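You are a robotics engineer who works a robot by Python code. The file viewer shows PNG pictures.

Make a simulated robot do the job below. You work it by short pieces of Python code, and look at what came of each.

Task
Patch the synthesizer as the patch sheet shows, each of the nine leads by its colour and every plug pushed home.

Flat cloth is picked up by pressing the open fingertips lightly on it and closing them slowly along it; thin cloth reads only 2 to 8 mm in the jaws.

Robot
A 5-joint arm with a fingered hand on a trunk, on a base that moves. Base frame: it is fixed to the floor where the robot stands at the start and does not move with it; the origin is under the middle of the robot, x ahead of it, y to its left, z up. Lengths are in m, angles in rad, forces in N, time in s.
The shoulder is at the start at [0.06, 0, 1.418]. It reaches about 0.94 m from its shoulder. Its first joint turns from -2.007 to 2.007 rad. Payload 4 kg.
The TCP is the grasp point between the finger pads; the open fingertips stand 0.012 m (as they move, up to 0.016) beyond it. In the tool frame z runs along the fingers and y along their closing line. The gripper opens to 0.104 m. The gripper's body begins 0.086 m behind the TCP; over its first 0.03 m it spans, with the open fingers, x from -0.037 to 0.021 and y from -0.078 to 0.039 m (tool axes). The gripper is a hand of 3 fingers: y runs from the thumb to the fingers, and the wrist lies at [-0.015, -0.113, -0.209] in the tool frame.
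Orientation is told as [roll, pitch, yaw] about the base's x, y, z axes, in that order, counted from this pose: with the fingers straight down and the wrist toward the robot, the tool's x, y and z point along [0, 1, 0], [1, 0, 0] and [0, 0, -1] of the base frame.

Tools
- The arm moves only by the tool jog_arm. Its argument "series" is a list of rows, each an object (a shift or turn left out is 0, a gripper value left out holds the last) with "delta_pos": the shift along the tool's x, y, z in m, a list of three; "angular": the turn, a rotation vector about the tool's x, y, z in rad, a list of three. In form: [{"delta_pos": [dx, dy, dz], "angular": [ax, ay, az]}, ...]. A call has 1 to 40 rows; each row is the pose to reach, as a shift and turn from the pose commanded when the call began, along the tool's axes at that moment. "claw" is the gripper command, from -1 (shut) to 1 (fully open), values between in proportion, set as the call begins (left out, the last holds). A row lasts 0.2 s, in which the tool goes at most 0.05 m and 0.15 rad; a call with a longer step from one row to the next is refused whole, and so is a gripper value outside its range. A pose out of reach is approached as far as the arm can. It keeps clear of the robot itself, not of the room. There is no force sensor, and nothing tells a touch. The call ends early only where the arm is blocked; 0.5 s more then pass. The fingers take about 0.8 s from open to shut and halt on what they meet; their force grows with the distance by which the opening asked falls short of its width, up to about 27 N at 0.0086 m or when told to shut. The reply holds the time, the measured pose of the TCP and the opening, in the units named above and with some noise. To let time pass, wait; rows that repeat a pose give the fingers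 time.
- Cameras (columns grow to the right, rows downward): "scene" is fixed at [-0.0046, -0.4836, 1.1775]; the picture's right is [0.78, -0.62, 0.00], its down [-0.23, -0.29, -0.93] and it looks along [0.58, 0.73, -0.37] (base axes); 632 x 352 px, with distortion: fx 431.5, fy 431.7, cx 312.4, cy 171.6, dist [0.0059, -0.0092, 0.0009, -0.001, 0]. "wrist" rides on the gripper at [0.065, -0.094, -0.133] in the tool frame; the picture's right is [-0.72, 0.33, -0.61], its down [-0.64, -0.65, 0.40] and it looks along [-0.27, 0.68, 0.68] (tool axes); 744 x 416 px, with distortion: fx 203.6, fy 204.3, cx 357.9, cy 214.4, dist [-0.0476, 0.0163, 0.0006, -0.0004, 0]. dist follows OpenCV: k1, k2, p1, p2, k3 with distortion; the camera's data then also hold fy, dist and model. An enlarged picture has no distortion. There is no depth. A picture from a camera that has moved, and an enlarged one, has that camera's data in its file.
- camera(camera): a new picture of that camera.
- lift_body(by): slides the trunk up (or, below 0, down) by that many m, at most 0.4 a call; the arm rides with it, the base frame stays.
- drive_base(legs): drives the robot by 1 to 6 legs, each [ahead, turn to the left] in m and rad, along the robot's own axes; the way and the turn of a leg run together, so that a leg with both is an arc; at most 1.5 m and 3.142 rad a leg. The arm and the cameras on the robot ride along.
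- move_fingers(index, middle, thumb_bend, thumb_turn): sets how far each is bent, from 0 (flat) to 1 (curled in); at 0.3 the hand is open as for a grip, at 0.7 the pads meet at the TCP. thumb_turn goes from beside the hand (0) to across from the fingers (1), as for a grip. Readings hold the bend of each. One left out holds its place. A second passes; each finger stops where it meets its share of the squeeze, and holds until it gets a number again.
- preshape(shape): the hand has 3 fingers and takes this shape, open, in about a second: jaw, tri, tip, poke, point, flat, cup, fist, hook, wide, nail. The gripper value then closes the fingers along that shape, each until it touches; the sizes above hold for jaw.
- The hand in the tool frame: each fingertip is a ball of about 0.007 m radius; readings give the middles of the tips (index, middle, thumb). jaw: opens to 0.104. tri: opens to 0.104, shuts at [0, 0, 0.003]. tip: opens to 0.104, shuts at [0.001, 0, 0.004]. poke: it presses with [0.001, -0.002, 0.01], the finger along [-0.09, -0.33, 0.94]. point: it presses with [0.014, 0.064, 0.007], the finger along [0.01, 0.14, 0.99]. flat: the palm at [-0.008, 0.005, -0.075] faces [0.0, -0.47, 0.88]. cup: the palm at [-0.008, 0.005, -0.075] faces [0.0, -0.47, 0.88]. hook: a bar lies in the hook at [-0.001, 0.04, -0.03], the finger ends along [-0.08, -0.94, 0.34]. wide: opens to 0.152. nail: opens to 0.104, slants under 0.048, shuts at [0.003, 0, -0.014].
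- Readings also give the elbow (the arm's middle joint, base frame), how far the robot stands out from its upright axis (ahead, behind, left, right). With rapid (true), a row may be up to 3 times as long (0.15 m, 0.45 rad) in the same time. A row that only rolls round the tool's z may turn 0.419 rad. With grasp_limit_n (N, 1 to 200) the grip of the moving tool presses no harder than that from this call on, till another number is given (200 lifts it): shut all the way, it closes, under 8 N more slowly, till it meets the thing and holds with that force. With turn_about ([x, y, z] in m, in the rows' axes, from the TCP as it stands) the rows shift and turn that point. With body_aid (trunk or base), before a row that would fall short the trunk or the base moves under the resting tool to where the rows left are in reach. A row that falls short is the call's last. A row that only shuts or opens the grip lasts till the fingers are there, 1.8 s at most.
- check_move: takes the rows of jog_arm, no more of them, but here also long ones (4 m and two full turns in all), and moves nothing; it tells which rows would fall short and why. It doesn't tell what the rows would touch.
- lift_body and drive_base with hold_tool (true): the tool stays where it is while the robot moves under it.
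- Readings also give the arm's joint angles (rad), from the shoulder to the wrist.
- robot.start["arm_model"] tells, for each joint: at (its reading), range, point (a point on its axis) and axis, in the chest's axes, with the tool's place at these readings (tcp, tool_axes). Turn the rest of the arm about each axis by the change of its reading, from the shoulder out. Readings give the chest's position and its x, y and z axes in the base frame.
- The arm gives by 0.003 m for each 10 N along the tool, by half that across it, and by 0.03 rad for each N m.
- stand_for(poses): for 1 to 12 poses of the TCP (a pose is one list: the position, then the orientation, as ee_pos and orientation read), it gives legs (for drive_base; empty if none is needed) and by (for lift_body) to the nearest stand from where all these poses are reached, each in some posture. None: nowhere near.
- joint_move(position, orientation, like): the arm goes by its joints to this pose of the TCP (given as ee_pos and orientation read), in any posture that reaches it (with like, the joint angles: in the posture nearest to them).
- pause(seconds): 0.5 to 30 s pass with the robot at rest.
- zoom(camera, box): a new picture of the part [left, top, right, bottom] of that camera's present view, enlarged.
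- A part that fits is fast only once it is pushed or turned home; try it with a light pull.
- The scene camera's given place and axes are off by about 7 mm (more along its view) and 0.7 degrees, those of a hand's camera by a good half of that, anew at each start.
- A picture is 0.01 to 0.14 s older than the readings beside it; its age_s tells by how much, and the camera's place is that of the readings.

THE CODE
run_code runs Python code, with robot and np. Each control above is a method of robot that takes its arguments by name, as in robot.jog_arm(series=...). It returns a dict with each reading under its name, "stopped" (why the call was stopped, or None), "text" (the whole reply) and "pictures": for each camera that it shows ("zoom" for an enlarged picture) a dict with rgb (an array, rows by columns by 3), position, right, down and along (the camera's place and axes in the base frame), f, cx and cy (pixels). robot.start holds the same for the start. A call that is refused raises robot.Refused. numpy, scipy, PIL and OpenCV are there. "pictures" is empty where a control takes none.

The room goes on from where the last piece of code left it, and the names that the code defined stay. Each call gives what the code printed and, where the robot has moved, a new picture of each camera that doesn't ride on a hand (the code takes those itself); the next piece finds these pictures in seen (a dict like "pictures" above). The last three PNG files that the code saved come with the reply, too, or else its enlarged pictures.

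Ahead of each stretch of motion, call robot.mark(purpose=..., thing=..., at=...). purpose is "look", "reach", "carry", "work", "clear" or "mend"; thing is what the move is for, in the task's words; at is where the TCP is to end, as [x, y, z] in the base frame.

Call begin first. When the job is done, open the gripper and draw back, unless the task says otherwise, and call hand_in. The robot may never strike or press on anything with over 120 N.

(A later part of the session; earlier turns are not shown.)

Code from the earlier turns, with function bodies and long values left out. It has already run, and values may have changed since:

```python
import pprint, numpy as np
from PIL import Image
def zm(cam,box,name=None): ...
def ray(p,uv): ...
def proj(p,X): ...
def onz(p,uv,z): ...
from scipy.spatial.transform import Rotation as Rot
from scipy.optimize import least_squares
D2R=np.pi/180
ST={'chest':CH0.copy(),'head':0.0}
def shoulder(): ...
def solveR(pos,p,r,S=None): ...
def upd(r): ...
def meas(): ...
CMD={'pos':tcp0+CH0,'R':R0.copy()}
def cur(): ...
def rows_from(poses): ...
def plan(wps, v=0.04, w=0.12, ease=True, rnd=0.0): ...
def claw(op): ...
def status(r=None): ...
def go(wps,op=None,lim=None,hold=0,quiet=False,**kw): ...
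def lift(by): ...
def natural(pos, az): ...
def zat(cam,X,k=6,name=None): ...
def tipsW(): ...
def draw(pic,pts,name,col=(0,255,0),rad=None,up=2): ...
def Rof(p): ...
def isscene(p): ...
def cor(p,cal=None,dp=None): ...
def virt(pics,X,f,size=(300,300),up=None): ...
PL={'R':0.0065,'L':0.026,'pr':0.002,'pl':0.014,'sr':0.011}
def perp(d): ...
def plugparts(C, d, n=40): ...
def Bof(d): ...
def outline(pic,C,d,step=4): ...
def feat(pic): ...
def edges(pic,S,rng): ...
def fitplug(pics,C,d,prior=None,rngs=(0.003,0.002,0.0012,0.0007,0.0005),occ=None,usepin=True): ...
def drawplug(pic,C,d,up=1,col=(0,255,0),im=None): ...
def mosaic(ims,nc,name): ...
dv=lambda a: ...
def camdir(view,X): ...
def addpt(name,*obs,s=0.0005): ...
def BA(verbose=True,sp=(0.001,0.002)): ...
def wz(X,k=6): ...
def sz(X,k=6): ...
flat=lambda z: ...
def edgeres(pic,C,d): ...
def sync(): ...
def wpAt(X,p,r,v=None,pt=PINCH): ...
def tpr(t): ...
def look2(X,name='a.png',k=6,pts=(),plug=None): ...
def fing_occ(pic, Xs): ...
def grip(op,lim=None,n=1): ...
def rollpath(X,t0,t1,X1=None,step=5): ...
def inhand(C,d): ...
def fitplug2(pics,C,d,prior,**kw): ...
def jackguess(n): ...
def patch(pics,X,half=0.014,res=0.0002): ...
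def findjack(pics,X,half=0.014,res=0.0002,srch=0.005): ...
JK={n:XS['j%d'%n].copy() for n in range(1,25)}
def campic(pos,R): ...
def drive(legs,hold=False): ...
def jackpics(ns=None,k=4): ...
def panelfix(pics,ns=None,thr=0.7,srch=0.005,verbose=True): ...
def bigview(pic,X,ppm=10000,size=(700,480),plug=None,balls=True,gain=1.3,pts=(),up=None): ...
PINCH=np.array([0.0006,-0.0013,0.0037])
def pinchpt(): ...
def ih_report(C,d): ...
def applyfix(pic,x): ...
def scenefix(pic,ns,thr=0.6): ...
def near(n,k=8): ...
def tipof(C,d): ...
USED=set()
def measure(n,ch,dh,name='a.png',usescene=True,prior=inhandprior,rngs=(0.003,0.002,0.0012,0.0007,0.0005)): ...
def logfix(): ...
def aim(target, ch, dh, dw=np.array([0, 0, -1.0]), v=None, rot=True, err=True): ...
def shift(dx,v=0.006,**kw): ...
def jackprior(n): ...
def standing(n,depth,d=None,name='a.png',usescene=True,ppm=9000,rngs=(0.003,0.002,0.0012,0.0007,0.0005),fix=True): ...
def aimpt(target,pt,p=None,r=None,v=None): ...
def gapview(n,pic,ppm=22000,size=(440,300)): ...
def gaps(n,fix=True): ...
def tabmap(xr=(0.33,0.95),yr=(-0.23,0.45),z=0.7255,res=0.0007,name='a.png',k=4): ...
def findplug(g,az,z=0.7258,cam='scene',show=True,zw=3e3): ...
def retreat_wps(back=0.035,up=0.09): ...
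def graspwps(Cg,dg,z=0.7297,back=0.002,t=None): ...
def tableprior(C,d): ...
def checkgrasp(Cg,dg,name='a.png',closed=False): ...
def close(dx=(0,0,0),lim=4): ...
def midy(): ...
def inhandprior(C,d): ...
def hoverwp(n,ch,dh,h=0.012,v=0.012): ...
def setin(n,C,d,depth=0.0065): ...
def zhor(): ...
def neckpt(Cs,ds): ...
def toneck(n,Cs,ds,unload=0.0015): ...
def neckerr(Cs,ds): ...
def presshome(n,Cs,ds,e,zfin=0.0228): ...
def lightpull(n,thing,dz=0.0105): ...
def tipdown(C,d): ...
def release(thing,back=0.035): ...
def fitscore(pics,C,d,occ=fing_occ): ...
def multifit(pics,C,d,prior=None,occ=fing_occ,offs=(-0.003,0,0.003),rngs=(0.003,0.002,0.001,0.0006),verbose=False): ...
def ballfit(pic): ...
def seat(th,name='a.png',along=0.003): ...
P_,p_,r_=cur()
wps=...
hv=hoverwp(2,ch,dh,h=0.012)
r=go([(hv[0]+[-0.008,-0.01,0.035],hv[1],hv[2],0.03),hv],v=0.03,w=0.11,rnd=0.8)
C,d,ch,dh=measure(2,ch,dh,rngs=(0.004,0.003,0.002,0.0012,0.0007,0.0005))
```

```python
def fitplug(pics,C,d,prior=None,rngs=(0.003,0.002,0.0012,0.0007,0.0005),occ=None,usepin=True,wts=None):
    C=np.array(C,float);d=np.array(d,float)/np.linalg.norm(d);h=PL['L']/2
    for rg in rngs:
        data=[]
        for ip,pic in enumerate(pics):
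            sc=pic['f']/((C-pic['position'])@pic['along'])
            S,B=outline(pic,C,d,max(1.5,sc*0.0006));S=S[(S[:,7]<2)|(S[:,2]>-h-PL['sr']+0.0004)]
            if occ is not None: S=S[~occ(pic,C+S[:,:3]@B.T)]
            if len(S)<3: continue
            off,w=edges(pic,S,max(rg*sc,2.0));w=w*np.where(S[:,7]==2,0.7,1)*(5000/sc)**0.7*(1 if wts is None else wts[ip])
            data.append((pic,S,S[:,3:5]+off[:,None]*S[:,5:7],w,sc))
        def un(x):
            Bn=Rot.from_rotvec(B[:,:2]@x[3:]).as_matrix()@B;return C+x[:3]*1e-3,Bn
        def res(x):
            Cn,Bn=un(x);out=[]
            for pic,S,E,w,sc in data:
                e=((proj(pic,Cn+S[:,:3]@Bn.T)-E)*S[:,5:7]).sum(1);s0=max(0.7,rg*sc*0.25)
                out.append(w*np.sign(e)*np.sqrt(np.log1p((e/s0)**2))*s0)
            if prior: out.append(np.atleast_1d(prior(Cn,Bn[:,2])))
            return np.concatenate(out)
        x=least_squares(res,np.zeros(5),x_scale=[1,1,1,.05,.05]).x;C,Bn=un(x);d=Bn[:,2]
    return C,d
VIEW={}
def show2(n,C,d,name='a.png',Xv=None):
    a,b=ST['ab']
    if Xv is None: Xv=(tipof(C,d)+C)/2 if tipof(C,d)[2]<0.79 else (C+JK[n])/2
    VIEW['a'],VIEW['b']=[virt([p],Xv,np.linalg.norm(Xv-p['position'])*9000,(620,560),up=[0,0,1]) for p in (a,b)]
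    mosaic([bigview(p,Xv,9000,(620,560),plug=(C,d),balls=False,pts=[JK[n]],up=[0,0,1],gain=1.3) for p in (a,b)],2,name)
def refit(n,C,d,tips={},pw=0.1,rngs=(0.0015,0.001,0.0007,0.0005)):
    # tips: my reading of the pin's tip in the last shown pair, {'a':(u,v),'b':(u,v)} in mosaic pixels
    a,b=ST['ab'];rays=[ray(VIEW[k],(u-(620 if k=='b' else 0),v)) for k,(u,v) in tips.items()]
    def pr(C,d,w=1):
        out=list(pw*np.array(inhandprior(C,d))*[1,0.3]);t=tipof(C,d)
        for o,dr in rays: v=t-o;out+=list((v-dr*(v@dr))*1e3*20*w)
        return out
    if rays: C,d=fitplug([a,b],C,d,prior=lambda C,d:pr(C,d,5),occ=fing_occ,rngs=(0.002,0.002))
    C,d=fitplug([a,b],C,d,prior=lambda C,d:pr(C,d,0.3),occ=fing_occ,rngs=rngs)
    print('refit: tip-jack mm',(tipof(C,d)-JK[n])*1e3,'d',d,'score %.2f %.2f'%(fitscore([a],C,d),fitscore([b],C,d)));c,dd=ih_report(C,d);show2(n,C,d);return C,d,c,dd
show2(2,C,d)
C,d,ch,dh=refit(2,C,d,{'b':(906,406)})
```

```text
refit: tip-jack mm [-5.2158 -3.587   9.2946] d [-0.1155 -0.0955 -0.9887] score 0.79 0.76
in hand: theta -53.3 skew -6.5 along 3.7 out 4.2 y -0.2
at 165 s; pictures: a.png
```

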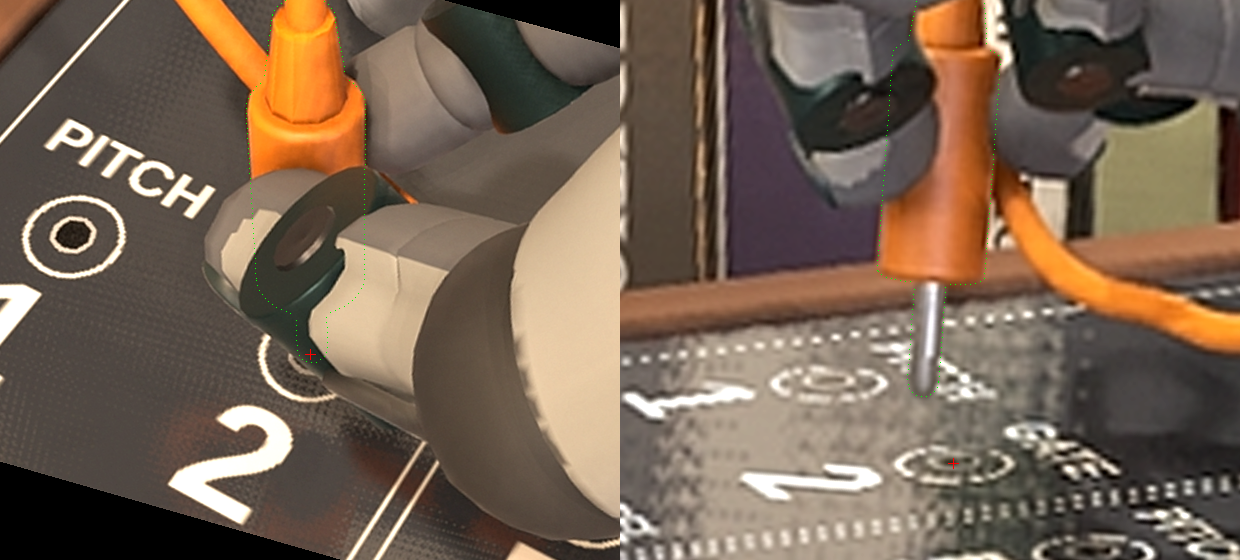

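```python
def measure(n,ch,dh,name='a.png',rngs=(0.002,0.0012,0.0007,0.0005),pw=0.1):
    P,R=meas();ST['P'],ST['R']=P,R;ST['P0']=P.copy()
    ns=[m for m in near(n,14) if m not in USED]
    x,ob=panelfix(jackpics(ns,4),ns,thr=0.62);ST['fix']=x
    Q=Rot.from_rotvec(x[3:]).as_matrix();ST['P'],ST['R']=P+x[:3],Q@R;logfix()
    C,d=ST['P']+ST['R']@ch,ST['R']@dh;Xc=(C+JK[n])/2
    a=applyfix(wz(C+d*0.008 if dh[0]>0 else C,6),x);b=sz(Xc);ST['ab']=(a,b)
    pr=lambda C,d:pw*np.array(inhandprior(C,d))*[1,0.3]
    cands=[]
    for ax,ang in ((0,0),(0,6),(0,-6),(1,6),(1,-6)):
        Rq=Rot.from_rotvec((np.cross(d,ST['R'][:,1]) if ax else ST['R'][:,1])*ang*D2R).as_matrix()
        C1,d1=fitplug([a,b],C,Rq@d,prior=pr,occ=fing_occ,rngs=rngs)
        cands.append((fitscore([a],C1,d1)+fitscore([b],C1,d1),C1,d1))
    cands.sort(key=lambda t:-t[0]);s,C,d=cands[0]
    print('cands',[(round(s,2),np.round((tipof(c,dd)-JK[n])*1e3,1).tolist()) for s,c,dd in cands])
    print('tip-jack mm',(tipof(C,d)-JK[n])*1e3,'d',d,'score %.2f %.2f'%(fitscore([a],C,d),fitscore([b],C,d)),'true-cmd',(ST['P']-CMD['pos'])*1e3)
    c,dd=ih_report(C,d);show2(n,C,d,name);return C,d,c,dd
r=go([aim(JK[2]+[0,0,0.003],ch,dh)],v=0.006,w=0.06)
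C,d,ch,dh=measure(2,ch,dh)
```

```text
t 166.3 stopped None open 0.0049 bend [0.67, 0.97, 0.67, 1.0] chest [0.0354, 0.3386, 1.3881]
 cmd [0.5011 0.7654 0.8188] meas [0.5003 0.7649 0.8167] err mm [-0.7266 -0.5246 -2.0843] rot mrad [-4.6416  0.199   0.9404] ee-meas [-1.8408 -0.179   0.5586]
 tips [[0.0015, 0.0094, 0.0038], [-0.0079, -0.0023, -0.0539], [-0.0003, -0.0117, 0.0035]]
panelfix [1, 4, 3, 7, 6, 8, 11] mm/mrad [ 1.2741 -3.0222 -2.2468 -0.6542 -1.3687  1.2254] rms 0.036982582123034936
cands [(1.69, [2.1, 0.4, 2.2]), (1.69, [2.1, 0.5, 2.2]), (1.69, [2.2, 0.6, 2.2]), (1.56, [0.9, 0.5, 2.0]), (1.56, [0.9, 0.6, 2.0])]
tip-jack mm [2.1302 0.4454 2.1846] d [ 0.049  -0.0057 -0.9988] score 0.96 0.73 true-cmd [ 0.5475 -3.5468 -4.3312]
in hand: theta -53.5 skew -3.8 along 4.1 out 4.9 y -0.4
at 166 s; pictures: scene, a.png
```

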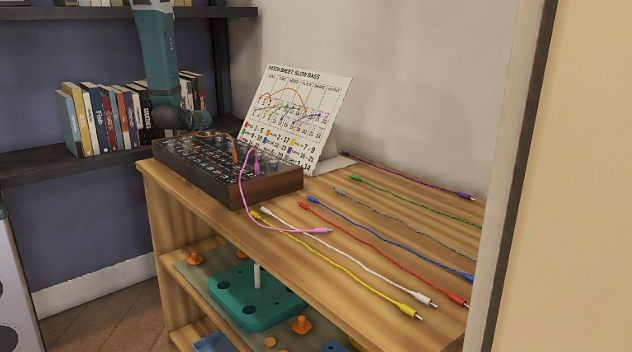

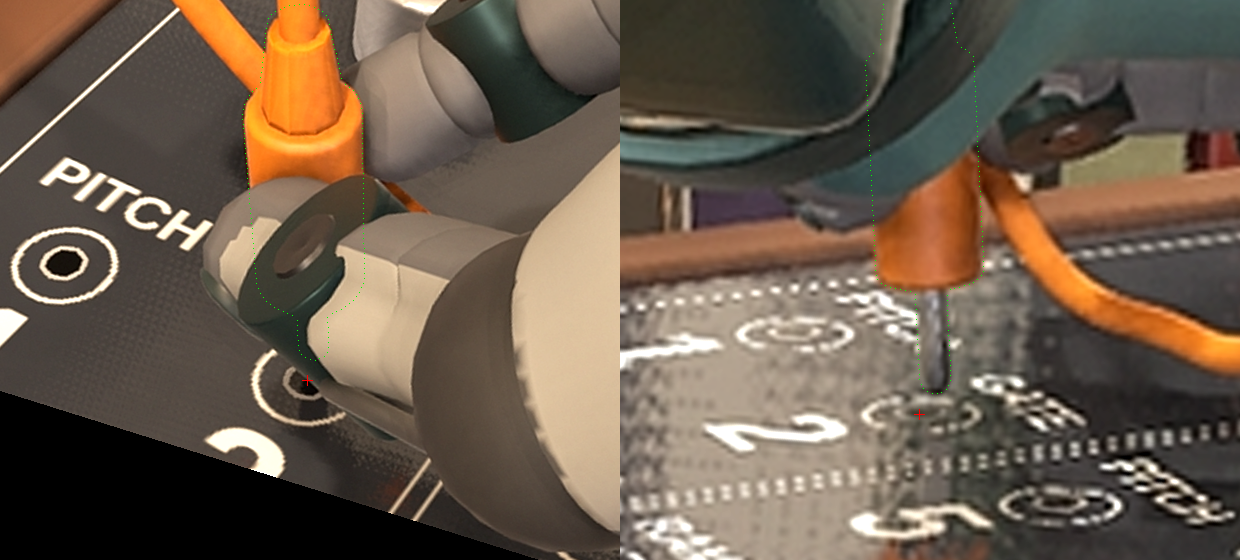

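```python
r=go([aim(JK[2]+[0,0,0.0015],ch,dh,rot=False)],v=0.004,ease=False,quiet=True)
C,d,ch,dh=measure(2,ch,dh)
```

```text
panelfix [1, 4, 3, 7, 6, 8, 11] mm/mrad [ 2.182  -2.3978 -1.5625  0.2002 -0.8829 -0.1106] rms 0.036096953998548446
cands [(1.83, [1.0, 1.1, 2.0]), (1.82, [1.0, 1.1, 2.0]), (1.82, [1.0, 1.0, 2.0]), (1.81, [1.0, 1.1, 2.0]), (1.81, [1.0, 1.1, 2.0])]
tip-jack mm [1.0355 1.0613 2.0491] d [ 0.0751  0.0196 -0.997 ] score 0.94 0.89 true-cmd [ 0.8111 -3.2521 -3.9796]
in hand: theta -52.2 skew -2.3 along 4.1 out 4.9 y -0.4
at 167 s; pictures: scene, a.png
```

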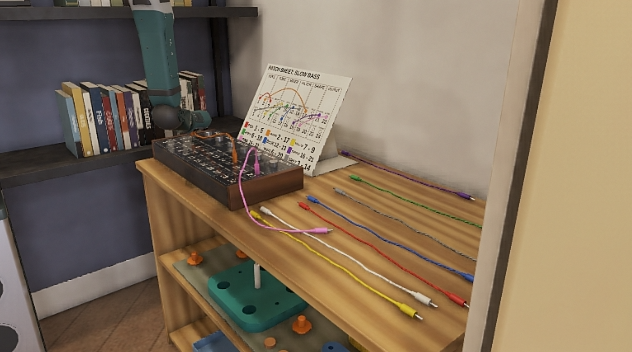

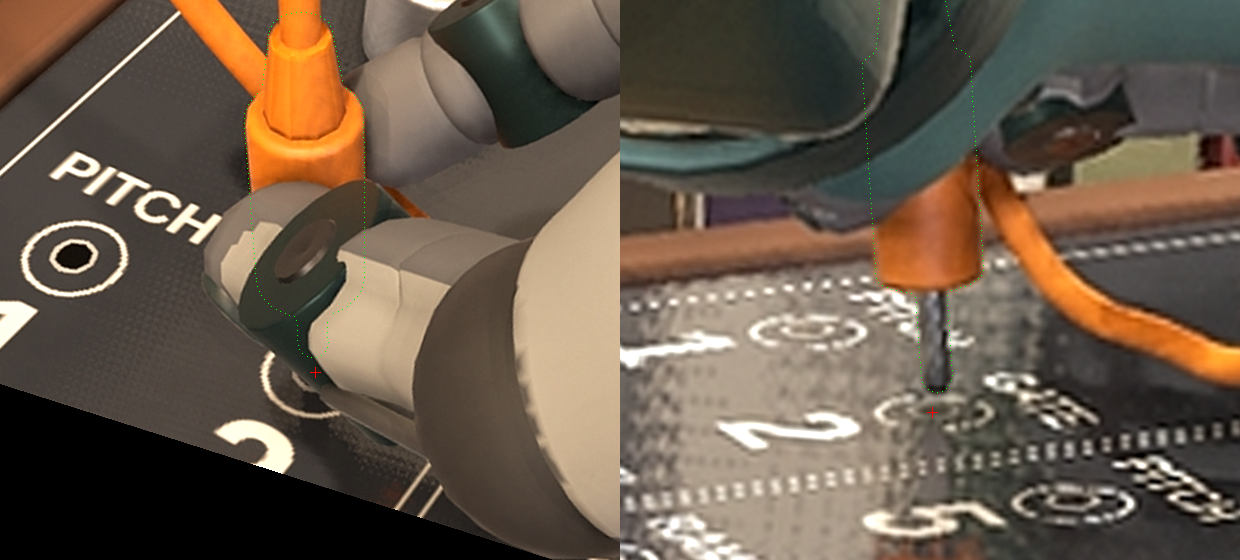

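```python
robot.mark(purpose='work',thing='orange plug pushed into jack 2',at=[float(x) for x in CMD['pos']+[0,0,-0.008]])
dw=np.array([0.03,0.0,-1]);dw/=np.linalg.norm(dw)
w1=aim(JK[2]+[0.00015,0.0003,0.0010],ch,dh,dw=dw)
r=go([w1,(w1[0]+[0,0,-0.0068],w1[1],w1[2])],v=0.003,w=0.04)
USED.add(2)
C,d,ch2,dh2=measure(2,ch,dh)
```

```text
t 168.3 stopped None open 0.0057 bend [0.68, 0.98, 0.66, 1.0] chest [0.0352, 0.3383, 1.3881]
 cmd [0.4994 0.7648 0.8105] meas [0.4987 0.764  0.8082] err mm [-0.7816 -0.8298 -2.3173] rot mrad [-0.6745 -1.4198  2.1549] ee-meas [-0.8616  0.3154  0.8475]
 tips [[0.0011, 0.0072, 0.0045], [-0.0079, -0.0023, -0.0539], [0.0011, -0.0127, 0.0031]]
panelfix [1, 4, 3, 7, 6, 8, 11] mm/mrad [ 1.5527 -2.8239 -1.216   0.4113 -1.4323 -1.2967] rms 0.034712193647190734
cands [(1.74, [0.4, 0.5, -3.4]), (1.73, [0.3, 0.4, -3.4]), (1.73, [0.3, 0.4, -3.4]), (1.73, [0.4, 0.6, -3.3]), (1.72, [0.3, 0.4, -3.4])]
tip-jack mm [ 0.4043  0.5037 -3.3929] d [ 0.0636  0.0061 -0.998 ] score 0.95 0.80 true-cmd [ 0.7711 -3.6537 -3.5333]
in hand: theta -51.9 skew -0.5 along 2.2 out 5.3 y -1.0
at 168 s; pictures: scene, a.png
```

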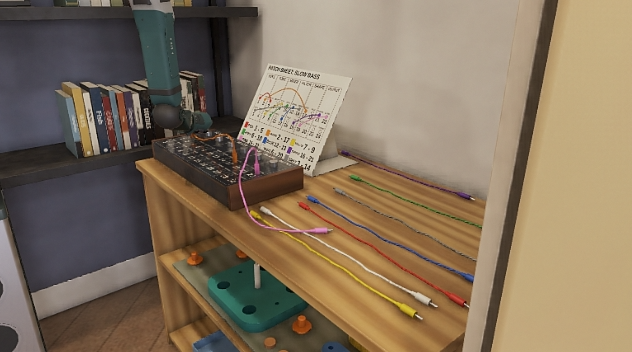

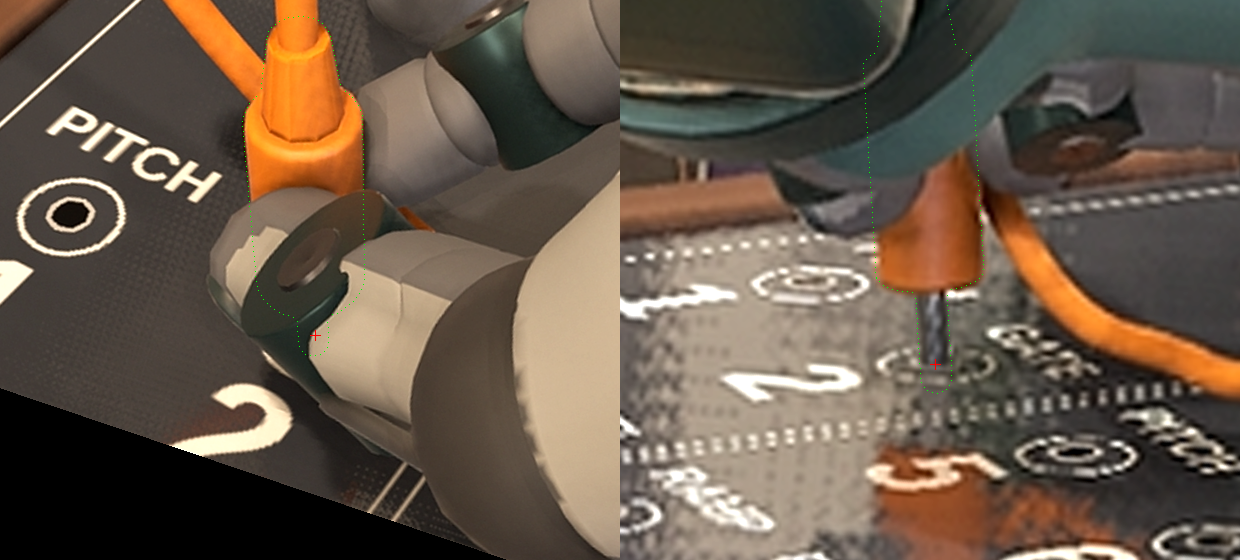

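```python
def toneck(n,Cs,ds,unload=0.001,tilt=45):
    sg=np.sign(cur()[2]);p45,r45=tpr(sg*tilt*D2R)
    w_=aimpt(neckpt(Cs,ds)+[0,0,unload],PINCH,p45,r45)
    pl=plan([w_],v=0.008,w=0.07);ps=[(CMD['pos'],CMD['R'])]*1+[(a[0],a[1]) for a in pl]
    r=robot.jog_arm(series=rows_from(ps),claw=claw(0.018),grasp_limit_n=10);upd(r);CMD['pos'],CMD['R']=ps[-1][0].copy(),ps[-1][1].copy();return r
r=toneck(2,C,d)
Cs,ds=standing(2,0.0036,d);e=neckerr(Cs,ds);print(r['opening'],r['fingertips'])
```

```text
panelfix [1, 4, 3, 7, 6, 8, 11] mm/mrad [ 2.0606 -1.2775 -2.3295  0.6418 -1.2058  1.9245] rms 0.03851821999208146
gap mm 10.6 lean [ 0.0771  0.0669 -0.9948] C-jack [-1.8395 -1.705  23.237 ]
neck err: fwd -3.5 side -1.2 up -0.0
0.0179 [[0.0012, 0.0164, 0.0042], [-0.009, -0.0037, -0.0477], [-0.0001, -0.0163, 0.0033]]
at 170 s; pictures: scene, a.png
```

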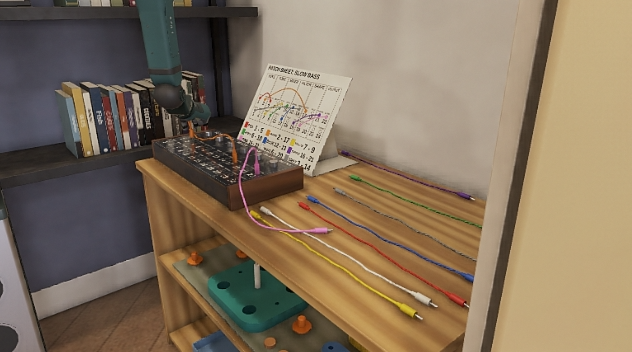

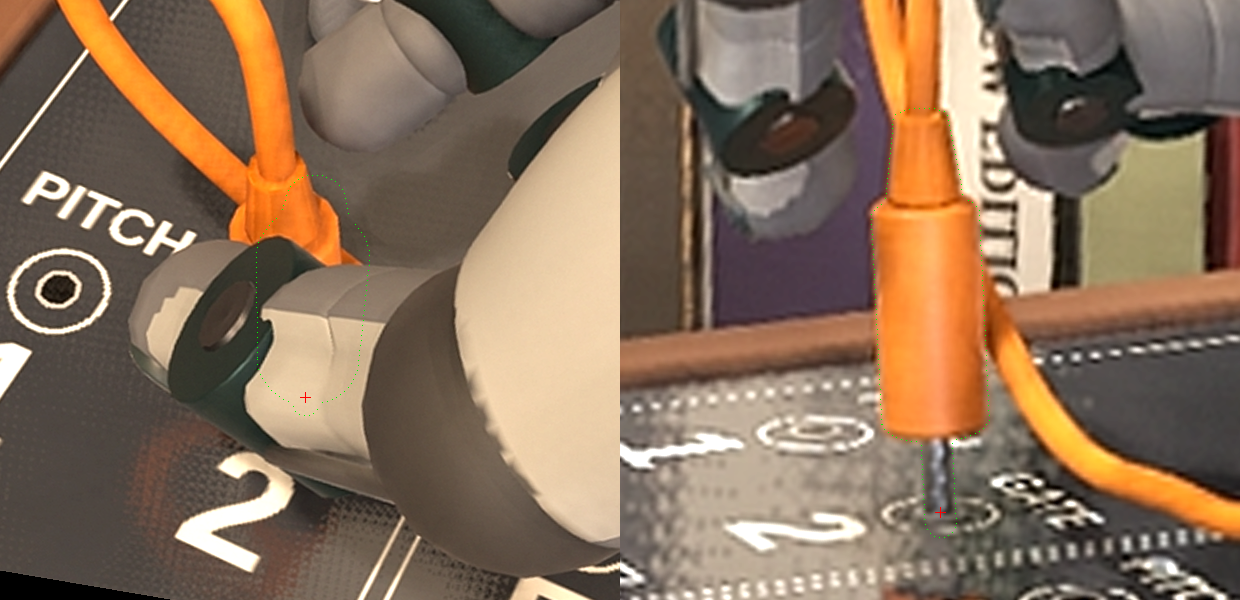

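```python
def fitscore(pics,C,d,occ=fing_occ):
    s=[];h=PL['L']/2
    for pic in pics:
        sc=pic['f']/((C-pic['position'])@pic['along']);S,B=outline(pic,C,d,max(1.5,sc*0.0006));S=S[(S[:,7]<2)|(S[:,2]>-h-PL['sr']+0.0004)]
        if occ is not None: S=S[~occ(pic,C+S[:,:3]@B.T)]
        if len(S)<3: continue
        off,w=edges(pic,S,max(0.0006*sc,2.0));s.append(w*np.exp(-0.5*(off/max(0.00025*sc,1))**2))
    return float(np.mean(np.concatenate(s))) if s else 0.0
def standing(n,depth,d=None,name='a.png',usescene=True,ppm=9000,rngs=(0.002,0.0012,0.0007,0.0005),fix=True):
    P,R=meas();ST['P'],ST['R']=P,R;ST['P0']=P.copy()
    ns=[m for m in near(n,14) if m not in USED and m!=n];x=np.zeros(6)
    if fix:
        pics=jackpics(ns,4)
        if pics: x,ob=panelfix(pics,ns,thr=0.62)
    ST['fix']=x;Q=Rot.from_rotvec(x[3:]).as_matrix();ST['P'],ST['R']=P+x[:3],Q@R
    C=JK[n]+[0,0,PL['L']/2+PL['pl']-depth]
    a=applyfix(wz(C,5),x);b=sz(C);pics=[a,b] if usescene else [a]
    occ=lambda pic,Xs:fing_occ(pic,Xs)|(Xs[:,2]<0.7805)
    def pr(C,d): return np.r_[jackprior(n)(C,d),(tipof(C,d)[2]-JK[n][2]+depth)*1e3*0.7]
    cands=[]
    for d0 in [np.array([0,0,-1.])]+[np.array([0.085*np.cos(t),0.085*np.sin(t),-0.9964]) for t in np.arange(6)*np.pi/3]:
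        C1,d1=fitplug(pics,JK[n]-d0*(PL['L']/2+PL['pl']-depth),d0,prior=pr,occ=occ,rngs=rngs)
        cands.append((sum(fitscore([p],C1,d1,occ) for p in pics),C1,d1))
    cands.sort(key=lambda t:-t[0]);s,C,d=cands[0]
    print('cands',[(round(s,2),np.round(dd[:2],3).tolist()) for s,c,dd in cands])
    print('gap mm %.1f'%(((C+d*PL['L']/2)[2]-JK[n][2])*1e3),'lean',d,'C-jack',(C-JK[n])*1e3)
    mosaic([bigview(p,C+[0,0,0.002],ppm,(620,600),plug=(C,d),balls=False,pts=[JK[n]],up=[0,0,1],gain=1.3) for p in (a,b)],2,name)
    ST['ab']=(a,b);return C,d
Cs,ds=standing(2,0.0033);e=neckerr(Cs,ds)
```

```text
panelfix [1, 4, 3, 7, 6, 8, 11] mm/mrad [ 2.0607 -1.2772 -2.3295  0.6351 -1.2046  1.9243] rms 0.03855772677448412
cands [(1.7, [0.033, -0.049]), (1.7, [0.033, -0.049]), (1.7, [0.033, -0.049]), (0.88, [0.053, 0.006]), (0.88, [0.068, 0.047]), (0.86, [-0.135, 0.034]), (0.85, [-0.058, 0.087])]
gap mm 9.7 lean [ 0.0327 -0.0487 -0.9983] C-jack [-0.7212  1.2171 22.3756]
neck err: fwd 1.6 side 0.8 up -0.8
at 170 s; pictures: a.png
```

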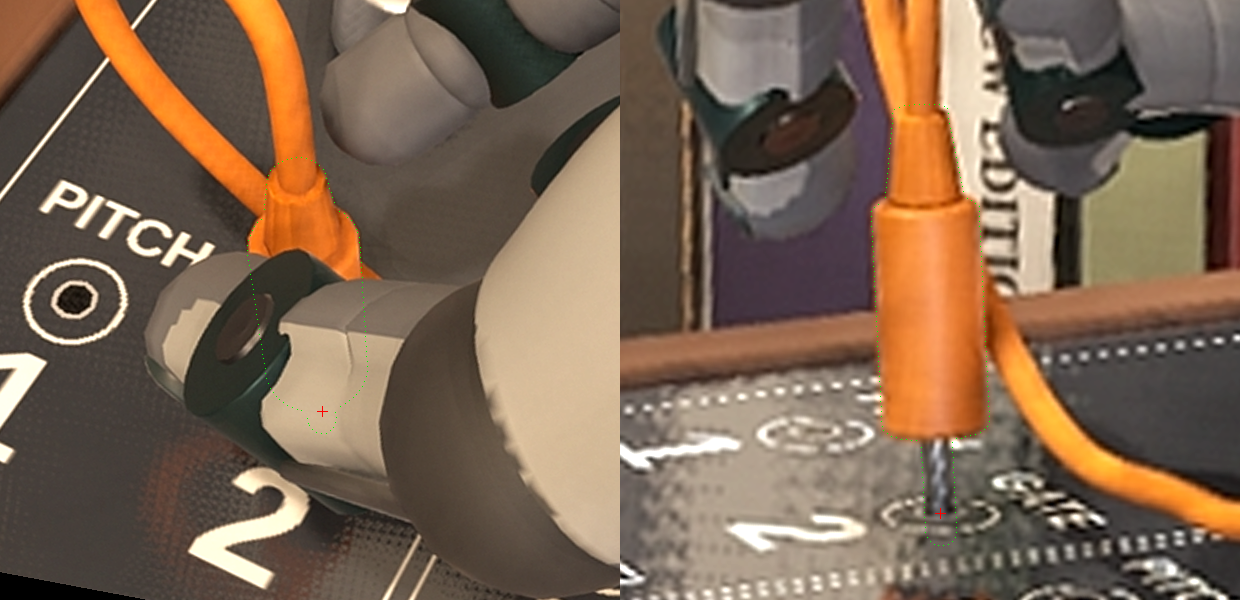

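```python
def presshome(n,Cs,ds,e,zfin=0.0220):
    Xn=ST['P']+ST['R']@PINCH+e
    if np.linalg.norm(e)>0.0007: go([(CMD['pos']+e,)+cur()[1:]],v=0.006,ease=False,quiet=True)
    r=robot.jog_arm(series=[{'delta_pos':[0,0,0]}],claw=-1,grasp_limit_n=10);upd(r);print('neck pinch',r['fingertips'])
    ft=np.array(r['fingertips'])
    if ft[0,1]-ft[2,1]<0.0145: print('MISSED NECK');return None
    lat=JK[n]-(Cs-ds*0.0187);lat[2]=0;rad=(JK[n]-shoulder())*[1,1,0];rad/=np.linalg.norm(rad)
    P_,p_,r_=cur();dz=JK[n][2]+zfin-Xn[2]
    r=go([(P_+lat+[0,0,-0.0015],p_,r_),(P_+lat-0.0005*rad+[0,0,dz],p_,r_)],v=0.0035,hold=1,quiet=True)
    print(r['stopped'],r['fingertips'])
    return gaps(n)
ims=presshome(2,Cs,ds,e)
mosaic(ims,2,'a.png')
```

```text
neck pinch [[0.0016, 0.0078, 0.0046], [-0.0087, -0.0039, -0.0533], [0.0006, -0.0093, 0.0037]]
None [[0.0016, 0.0078, 0.0046], [-0.0094, -0.003, -0.059], [0.0029, -0.0092, 0.0029]]
pinch-jack [ 0.5586  0.4212 31.8557] true-cmd [ 1.9655 -2.8939  5.7298] chest tilt 0.0013 0.0014
at 174 s; pictures: scene, a.png
```

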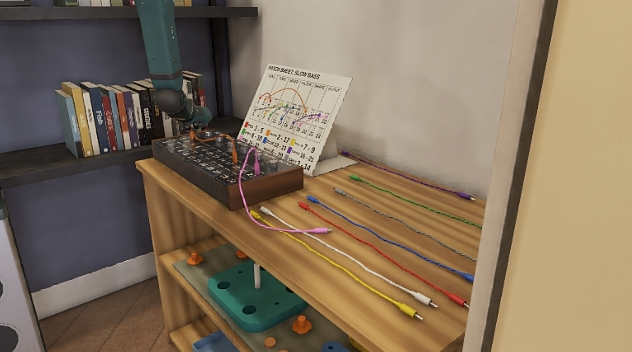

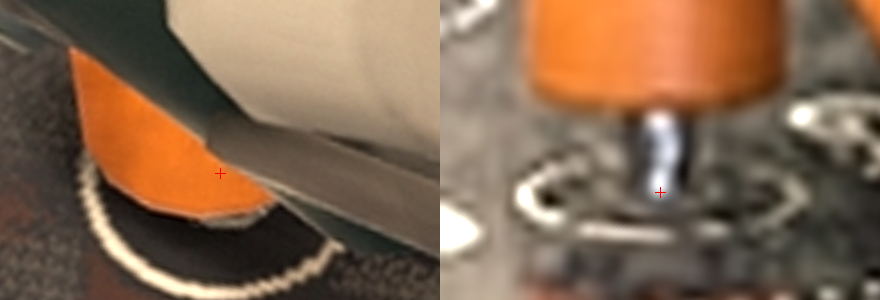

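```python
Cs,ds=standing(2,0.008);e=neckerr(Cs,ds)
print(ST['r']['text'])
z=zm('scene',[140,80,260,170],'b.png')
```

```text
panelfix [1, 4, 3, 7, 6, 8, 11] mm/mrad [ 0.8017 -2.5465 -1.4089  0.5461 -0.2405 -0.0729] rms 0.037158267622760234
cands [(1.8, [-0.028, -0.049]), (1.8, [-0.028, -0.049]), (1.8, [-0.028, -0.05]), (1.8, [-0.028, -0.05]), (1.8, [-0.028, -0.05]), (1.8, [-0.029, -0.05]), (1.79, [-0.028, -0.05])]
gap mm 4.9 lean [-0.028  -0.049  -0.9984] C-jack [ 0.3075  1.0626 17.6278]
neck err: fwd 1.9 side 0.3 up 4.4
t: 174.2
ee_pos: [0.4992, 0.7707, 0.8166]
orientation: [0.791, -0.008, 0.002]
opening: 0.0
shape: tip
bend: [0.68, 1.0, 0.69, 1.0]
fingertips: [[0.0016, 0.0078, 0.0046], [-0.0094, -0.003, -0.059], [0.0029, -0.0092, 0.0029]]
joint angles: [-0.764, 1.724, 0.0, 1.323, 0.0, -0.883, 1.028]
elbow: [0.3337, 0.5634, 1.298]
joints allow a turn about the tool's z of: [0.0, 0.0]
trunk travel left (down, up): [-0.902, 0.088]
robot x, y, heading: [0.0363, 0.34, -0.012]
stands out: [0.503, 0.286, 0.453, 0.326]
chest position: [0.0341, 0.336, 1.3878]
chest axes: [[1.0, -0.0096, 0.0013], [0.0096, 1.0, 0.0014], [-0.0013, -0.0014, 1.0]]
at 174 s; pictures: a.png, b.png
```

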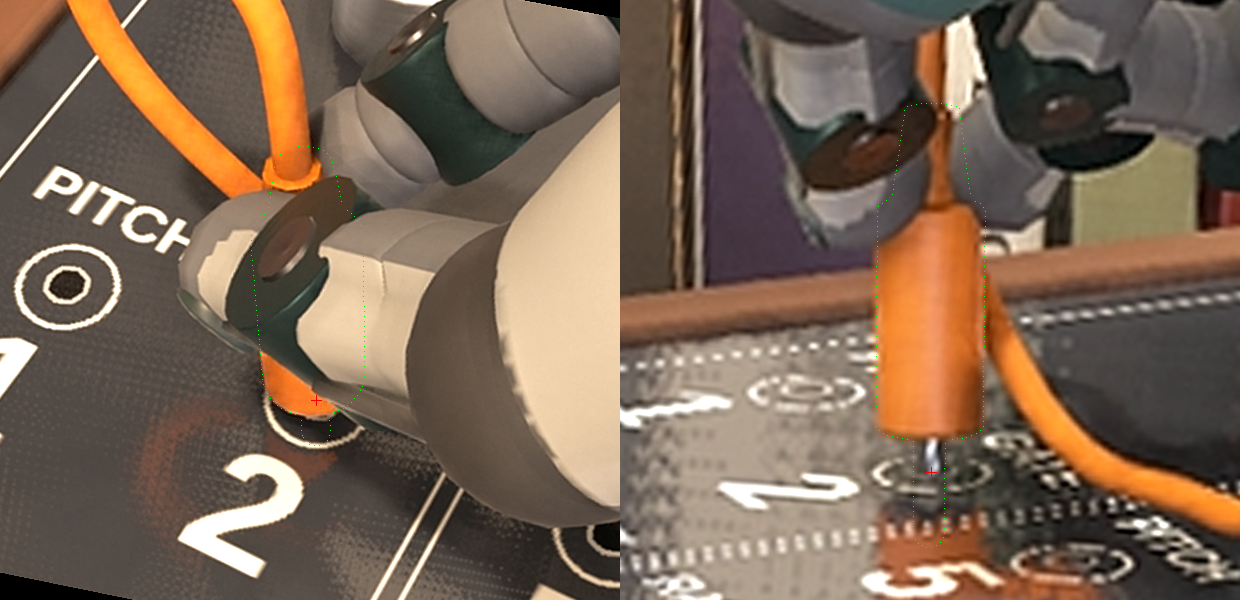

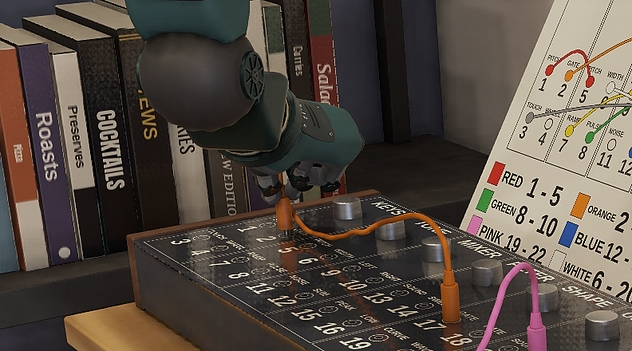

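```python
r=shift([-0.001,-0.0022,-0.001],v=0.002,hold=2,quiet=True)
ims=gaps(2);mosaic(ims,2,'b.png')
Cs,ds=standing(2,0.011);e=neckerr(Cs,ds);print(r['fingertips'])
```

```text
pinch-jack [-0.5963 -1.4535 27.6546] true-cmd [ 1.8151 -2.5604  2.5376] chest tilt 0.0008 0.0008
panelfix [1, 4, 3, 7, 6, 8, 11] mm/mrad [ 1.5225 -2.67   -2.0837  1.1914 -0.8448  0.7302] rms 0.03840872452171247
cands [(1.81, [0.029, 0.036]), (1.81, [0.025, 0.055]), (1.79, [0.037, 0.05]), (1.75, [0.089, 0.183]), (1.74, [0.082, 0.15]), (1.73, [0.064, 0.13]), (1.16, [-0.258, -0.705])]
gap mm 0.2 lean [ 0.0285  0.0358 -0.999 ] C-jack [-0.4877 -0.4431 12.9092]
neck err: fwd 0.6 side -0.4 up 3.9
[[0.0016, 0.0078, 0.0046], [-0.0094, -0.003, -0.059], [0.0029, -0.0092, 0.0029]]
at 175 s; pictures: scene, b.png, a.png
```

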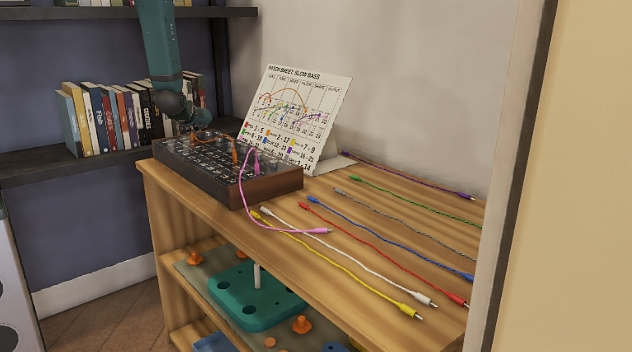

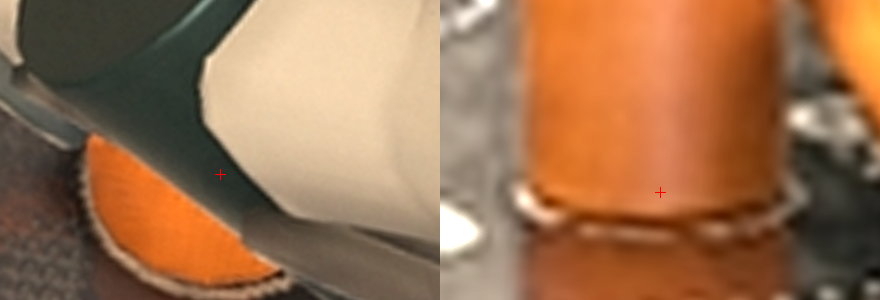

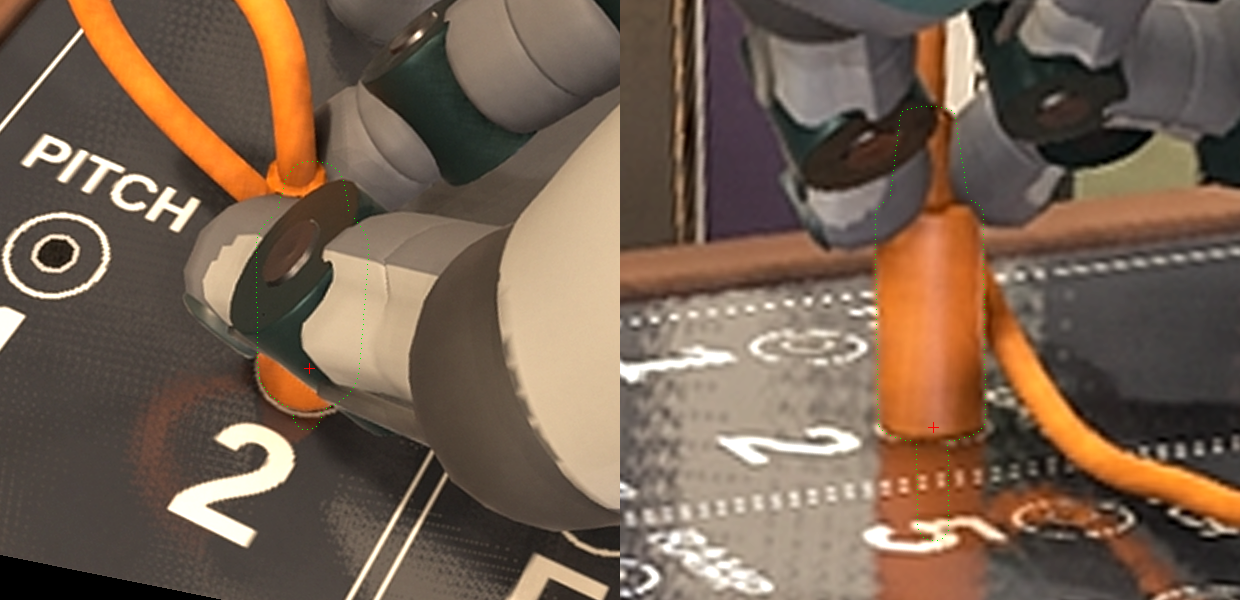

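```python
r=shift([0.0004,0.0006,-0.0012],v=0.003,hold=1,quiet=True)
ims=gaps(2)
ims+=lightpull(2,'orange plug in jack 2',dz=0.012)
mosaic(ims,2,'a.png')
T=tabmap(yr=(0.0,0.45),xr=(0.33,0.75),name='b.png')
C1,d1,im=findplug([0.52,0.153],-32,z=0.7262)
```

```text
pinch-jack [-0.5084 -1.2719 27.4747] true-cmd [ 1.5021 -2.9815  3.5544] chest tilt 0.0009 0.0012
pinch-jack [-1.4226 -1.7973 31.3837] true-cmd [ 0.6115 -3.4809 -4.5145] chest tilt -0.0001 -0.0002
plug [0.5143 0.1516 0.726 ] az -29.9 pitch -1.4 rel -5.9 D 0.459
at 177 s; pictures: scene, a.png, b.png
```

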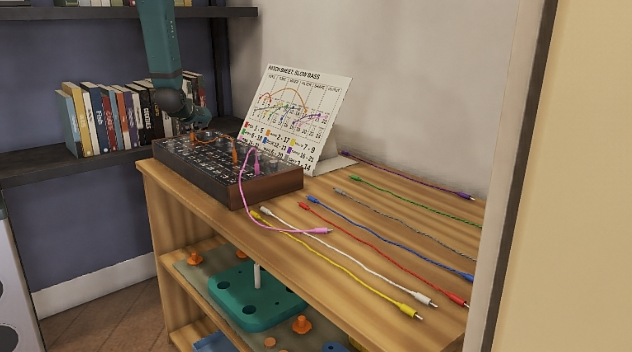

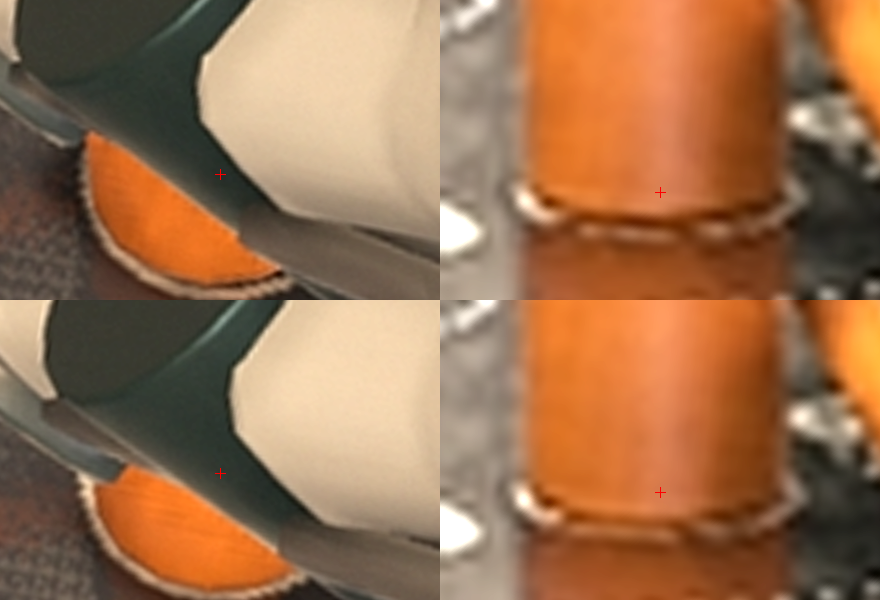

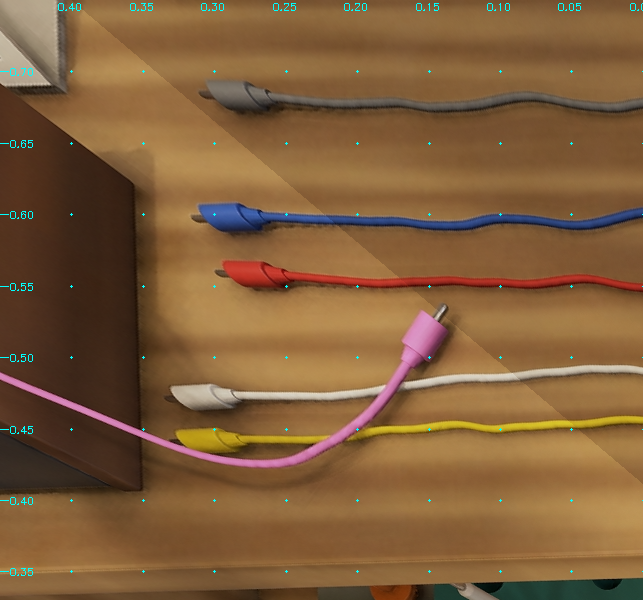

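```python
eps=np.array([-4.3,-0.6,3.8])*1e-3
CMD['pos']=CMD['pos']+np.array([-0.3,-0.9,-0.4])*1e-3+np.cross(eps,CMD['pos']-[0.5,0.4,0.8]);CMD['R']=Rot.from_rotvec(eps).as_matrix()@CMD['R']
E0=np.array([0.0016,-0.0022,-0.001])
r=release('orange plug in jack 2')
p45,r45=tpr(45*D2R)
idx=C1+0.002*d1+0.016*np.array([d1[1],-d1[0],0])
yt=solveR(C1,p45,r45)[0][:,1];X0=idx-0.0215*yt;X0[2]=0.7302;print(X0,np.arctan2(yt[1],yt[0])/D2R)
robot.mark(purpose='reach',thing='pink lead, second plug',at=[float(x) for x in X0])
r=go([wpAt([0.485,0.70,0.93],p45,r45,pt=PINCH),wpAt([0.49,0.40,0.96],p45,r45,pt=PINCH),wpAt([0.51,0.2,0.90],p45,r45,pt=PINCH),wpAt(X0+[0,0,0.05],p45,r45,pt=PINCH),wpAt(X0+[0,0,0.012],p45,r45,0.02,pt=PINCH),wpAt(X0,p45,r45,0.008,pt=PINCH)],op=0.03,v=0.045,rnd=0.8)
Xp=ST['P']+ST['R']@PINCH;a=wz(Xp,4);b=sz(Xp)
mosaic([bigview(p,Xp,5500,(620,420),plug=(C1,d1)) for p in (a,b)],2,'a.png')
```

```text
[0.5014 0.1571 0.7302] -71.91665309722615
t 183.7 stopped None open 0.0281 bend [0.58, 0.93, 0.59, 1.0] chest [0.035, 0.3385, 1.3882]
 cmd [0.4989 0.155  0.7324] meas [0.4993 0.1538 0.7325] err mm [ 0.3318 -1.146   0.1095] rot mrad [-0.4911  1.5344  1.1525] ee-meas [-0.4578  2.0806 -0.8014]
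 tips [[0.0002, 0.022, 0.0034], [-0.0091, -0.0039, -0.0464], [0.0003, -0.023, 0.0026]]
at 184 s; pictures: scene, a.png
```

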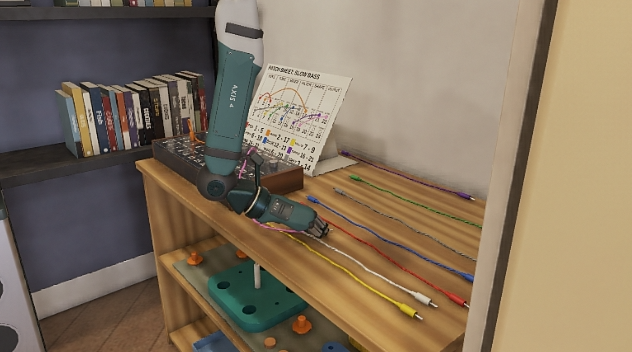

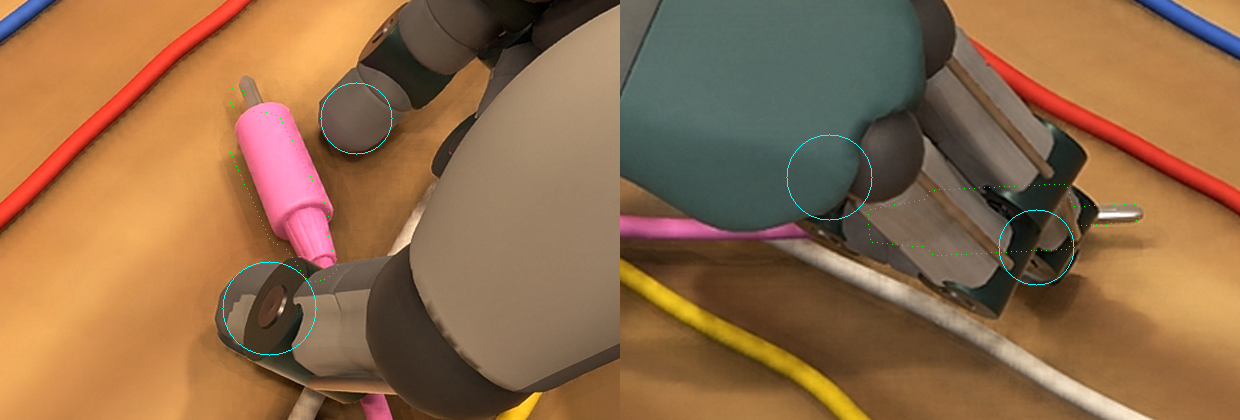

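```python
robot.mark(purpose='work',thing='pink plug, swung square to the pinch',at=[0.505,0.21,0.732])
r=go([wpAt(X0+[0.004,0.02,0],p45,r45,pt=PINCH),wpAt(X0+[0.003,0.052,0],p45,r45,pt=PINCH)],v=0.009,rnd=0.5)
Xp=ST['P']+ST['R']@PINCH;a=wz(Xp,4);b=sz(Xp)
mosaic([bigview(p,Xp,5500,(620,420)) for p in (a,b)],2,'a.png')
VIEW['a']=virt([a],Xp,np.linalg.norm(Xp-a['position'])*5500,(620,420))
```

```text
t 185.5 stopped None open 0.0283 bend [0.58, 0.93, 0.59, 1.0] chest [0.035, 0.3385, 1.3882]
 cmd [0.5022 0.2067 0.7324] meas [0.5016 0.2053 0.7336] err mm [-0.6243 -1.4315  1.1747] rot mrad [ 0.3143  3.5461 -2.3711] ee-meas [-0.5561  1.331  -0.5666]
 tips [[0.0002, 0.022, 0.0034], [-0.0091, -0.0039, -0.0464], [0.0003, -0.023, 0.0026]]
at 185 s; pictures: scene, a.png
```

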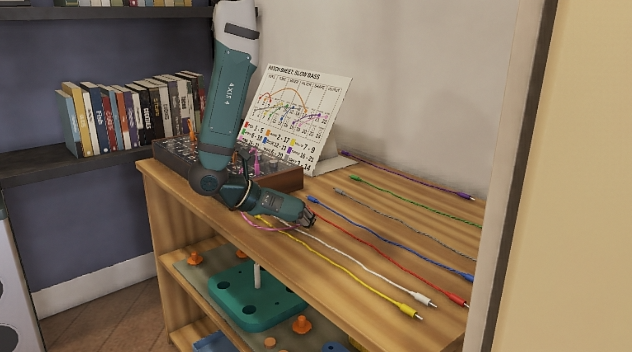

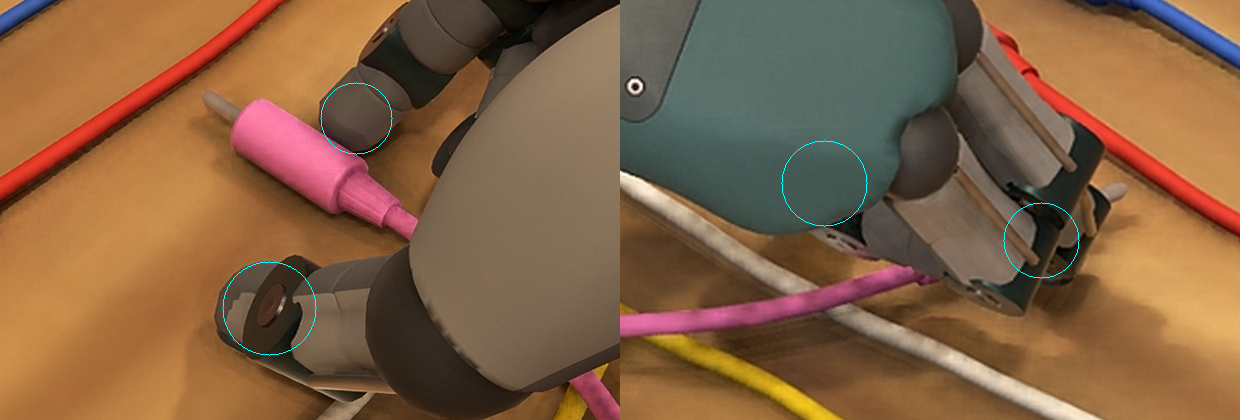

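```python
def clickplug(view,tip,rear,z=0.7262):
    t=onz(view,tip,z);q=onz(view,rear,z);d=(t-q)/np.linalg.norm(t-q);return t-d*(PL['L']/2+PL['pl']),d
C0,d0=clickplug(VIEW['a'],(203,95),(392,217))
a=wz(C0);C,d=multifit([a],C0,d0,prior=tableprior,verbose=True);ch,dh=ih_report(C,d)
print(natural(C,np.arctan2(d[1],d[0]))[2]/D2R,ST['P']+ST['R']@PINCH)
Image.fromarray(bigview(a,C,8000,(620,420),plug=(C,d))).save('a.png')
```

```text
0.936 [0.5172 0.1983 0.7279] 3.2799237916981343 0.5347155028343517
0.936 [0.5172 0.1983 0.7279] 3.285227896908198 0.5519467820610265
0.936 [0.5172 0.1983 0.7279] 3.285840462728027 0.5539208706947102
in hand: theta 45.8 skew 20.5 along 12.8 out 3.5 y 9.5
80.21409131812419 [0.5038 0.2077 0.7314]
at 185 s; pictures: a.png
```

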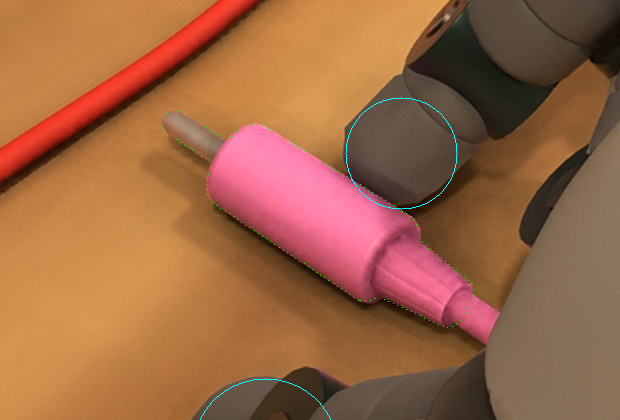

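```python
X1=CMD['pos']+CMD['R']@PINCH+np.array([0.003,0.022,-0.0012])
r=go([wpAt(X1,p45,r45,pt=PINCH)],op=0.019,v=0.007,rnd=0.5)
C0=C+[0,0.026,0];d0=dv(20)
a=wz(C0);C,d=multifit([a],C0,d0,prior=tableprior,verbose=True,rngs=(0.005,0.004,0.003,0.002,0.001,0.0006));ch,dh=ih_report(C,d)
print(ST['P']+ST['R']@PINCH,r['chest axes'][0][2])
Image.fromarray(bigview(a,C,8000,(620,420),plug=(C,d))).save('a.png')
```

```text
t 187.0 stopped None open 0.0188 bend [0.64, 0.95, 0.63, 1.0] chest [0.0349, 0.3386, 1.3882]
 cmd [0.5053 0.2286 0.7312] meas [0.505  0.2276 0.7311] err mm [-0.2581 -0.9817 -0.062 ] rot mrad [ 2.0704  0.2216 -1.8409] ee-meas [-0.7479  1.7923  0.8701]
 tips [[0.0011, 0.0139, 0.0025], [-0.0092, -0.0038, -0.0502], [0.0012, -0.0141, 0.0019]]
0.95 [0.5158 0.2277 0.7253] 14.614431178750092 0.841974363826075
0.95 [0.5158 0.2277 0.7253] 14.620651198182326 0.8596977109031565
0.95 [0.5158 0.2277 0.7253] 14.603921025120373 0.8236938499055243
in hand: theta 45.8 skew 12.1 along 7.7 out 3.7 y 4.5
[0.5072 0.2301 0.7289] 0.0001
at 187 s; pictures: scene, a.png
```

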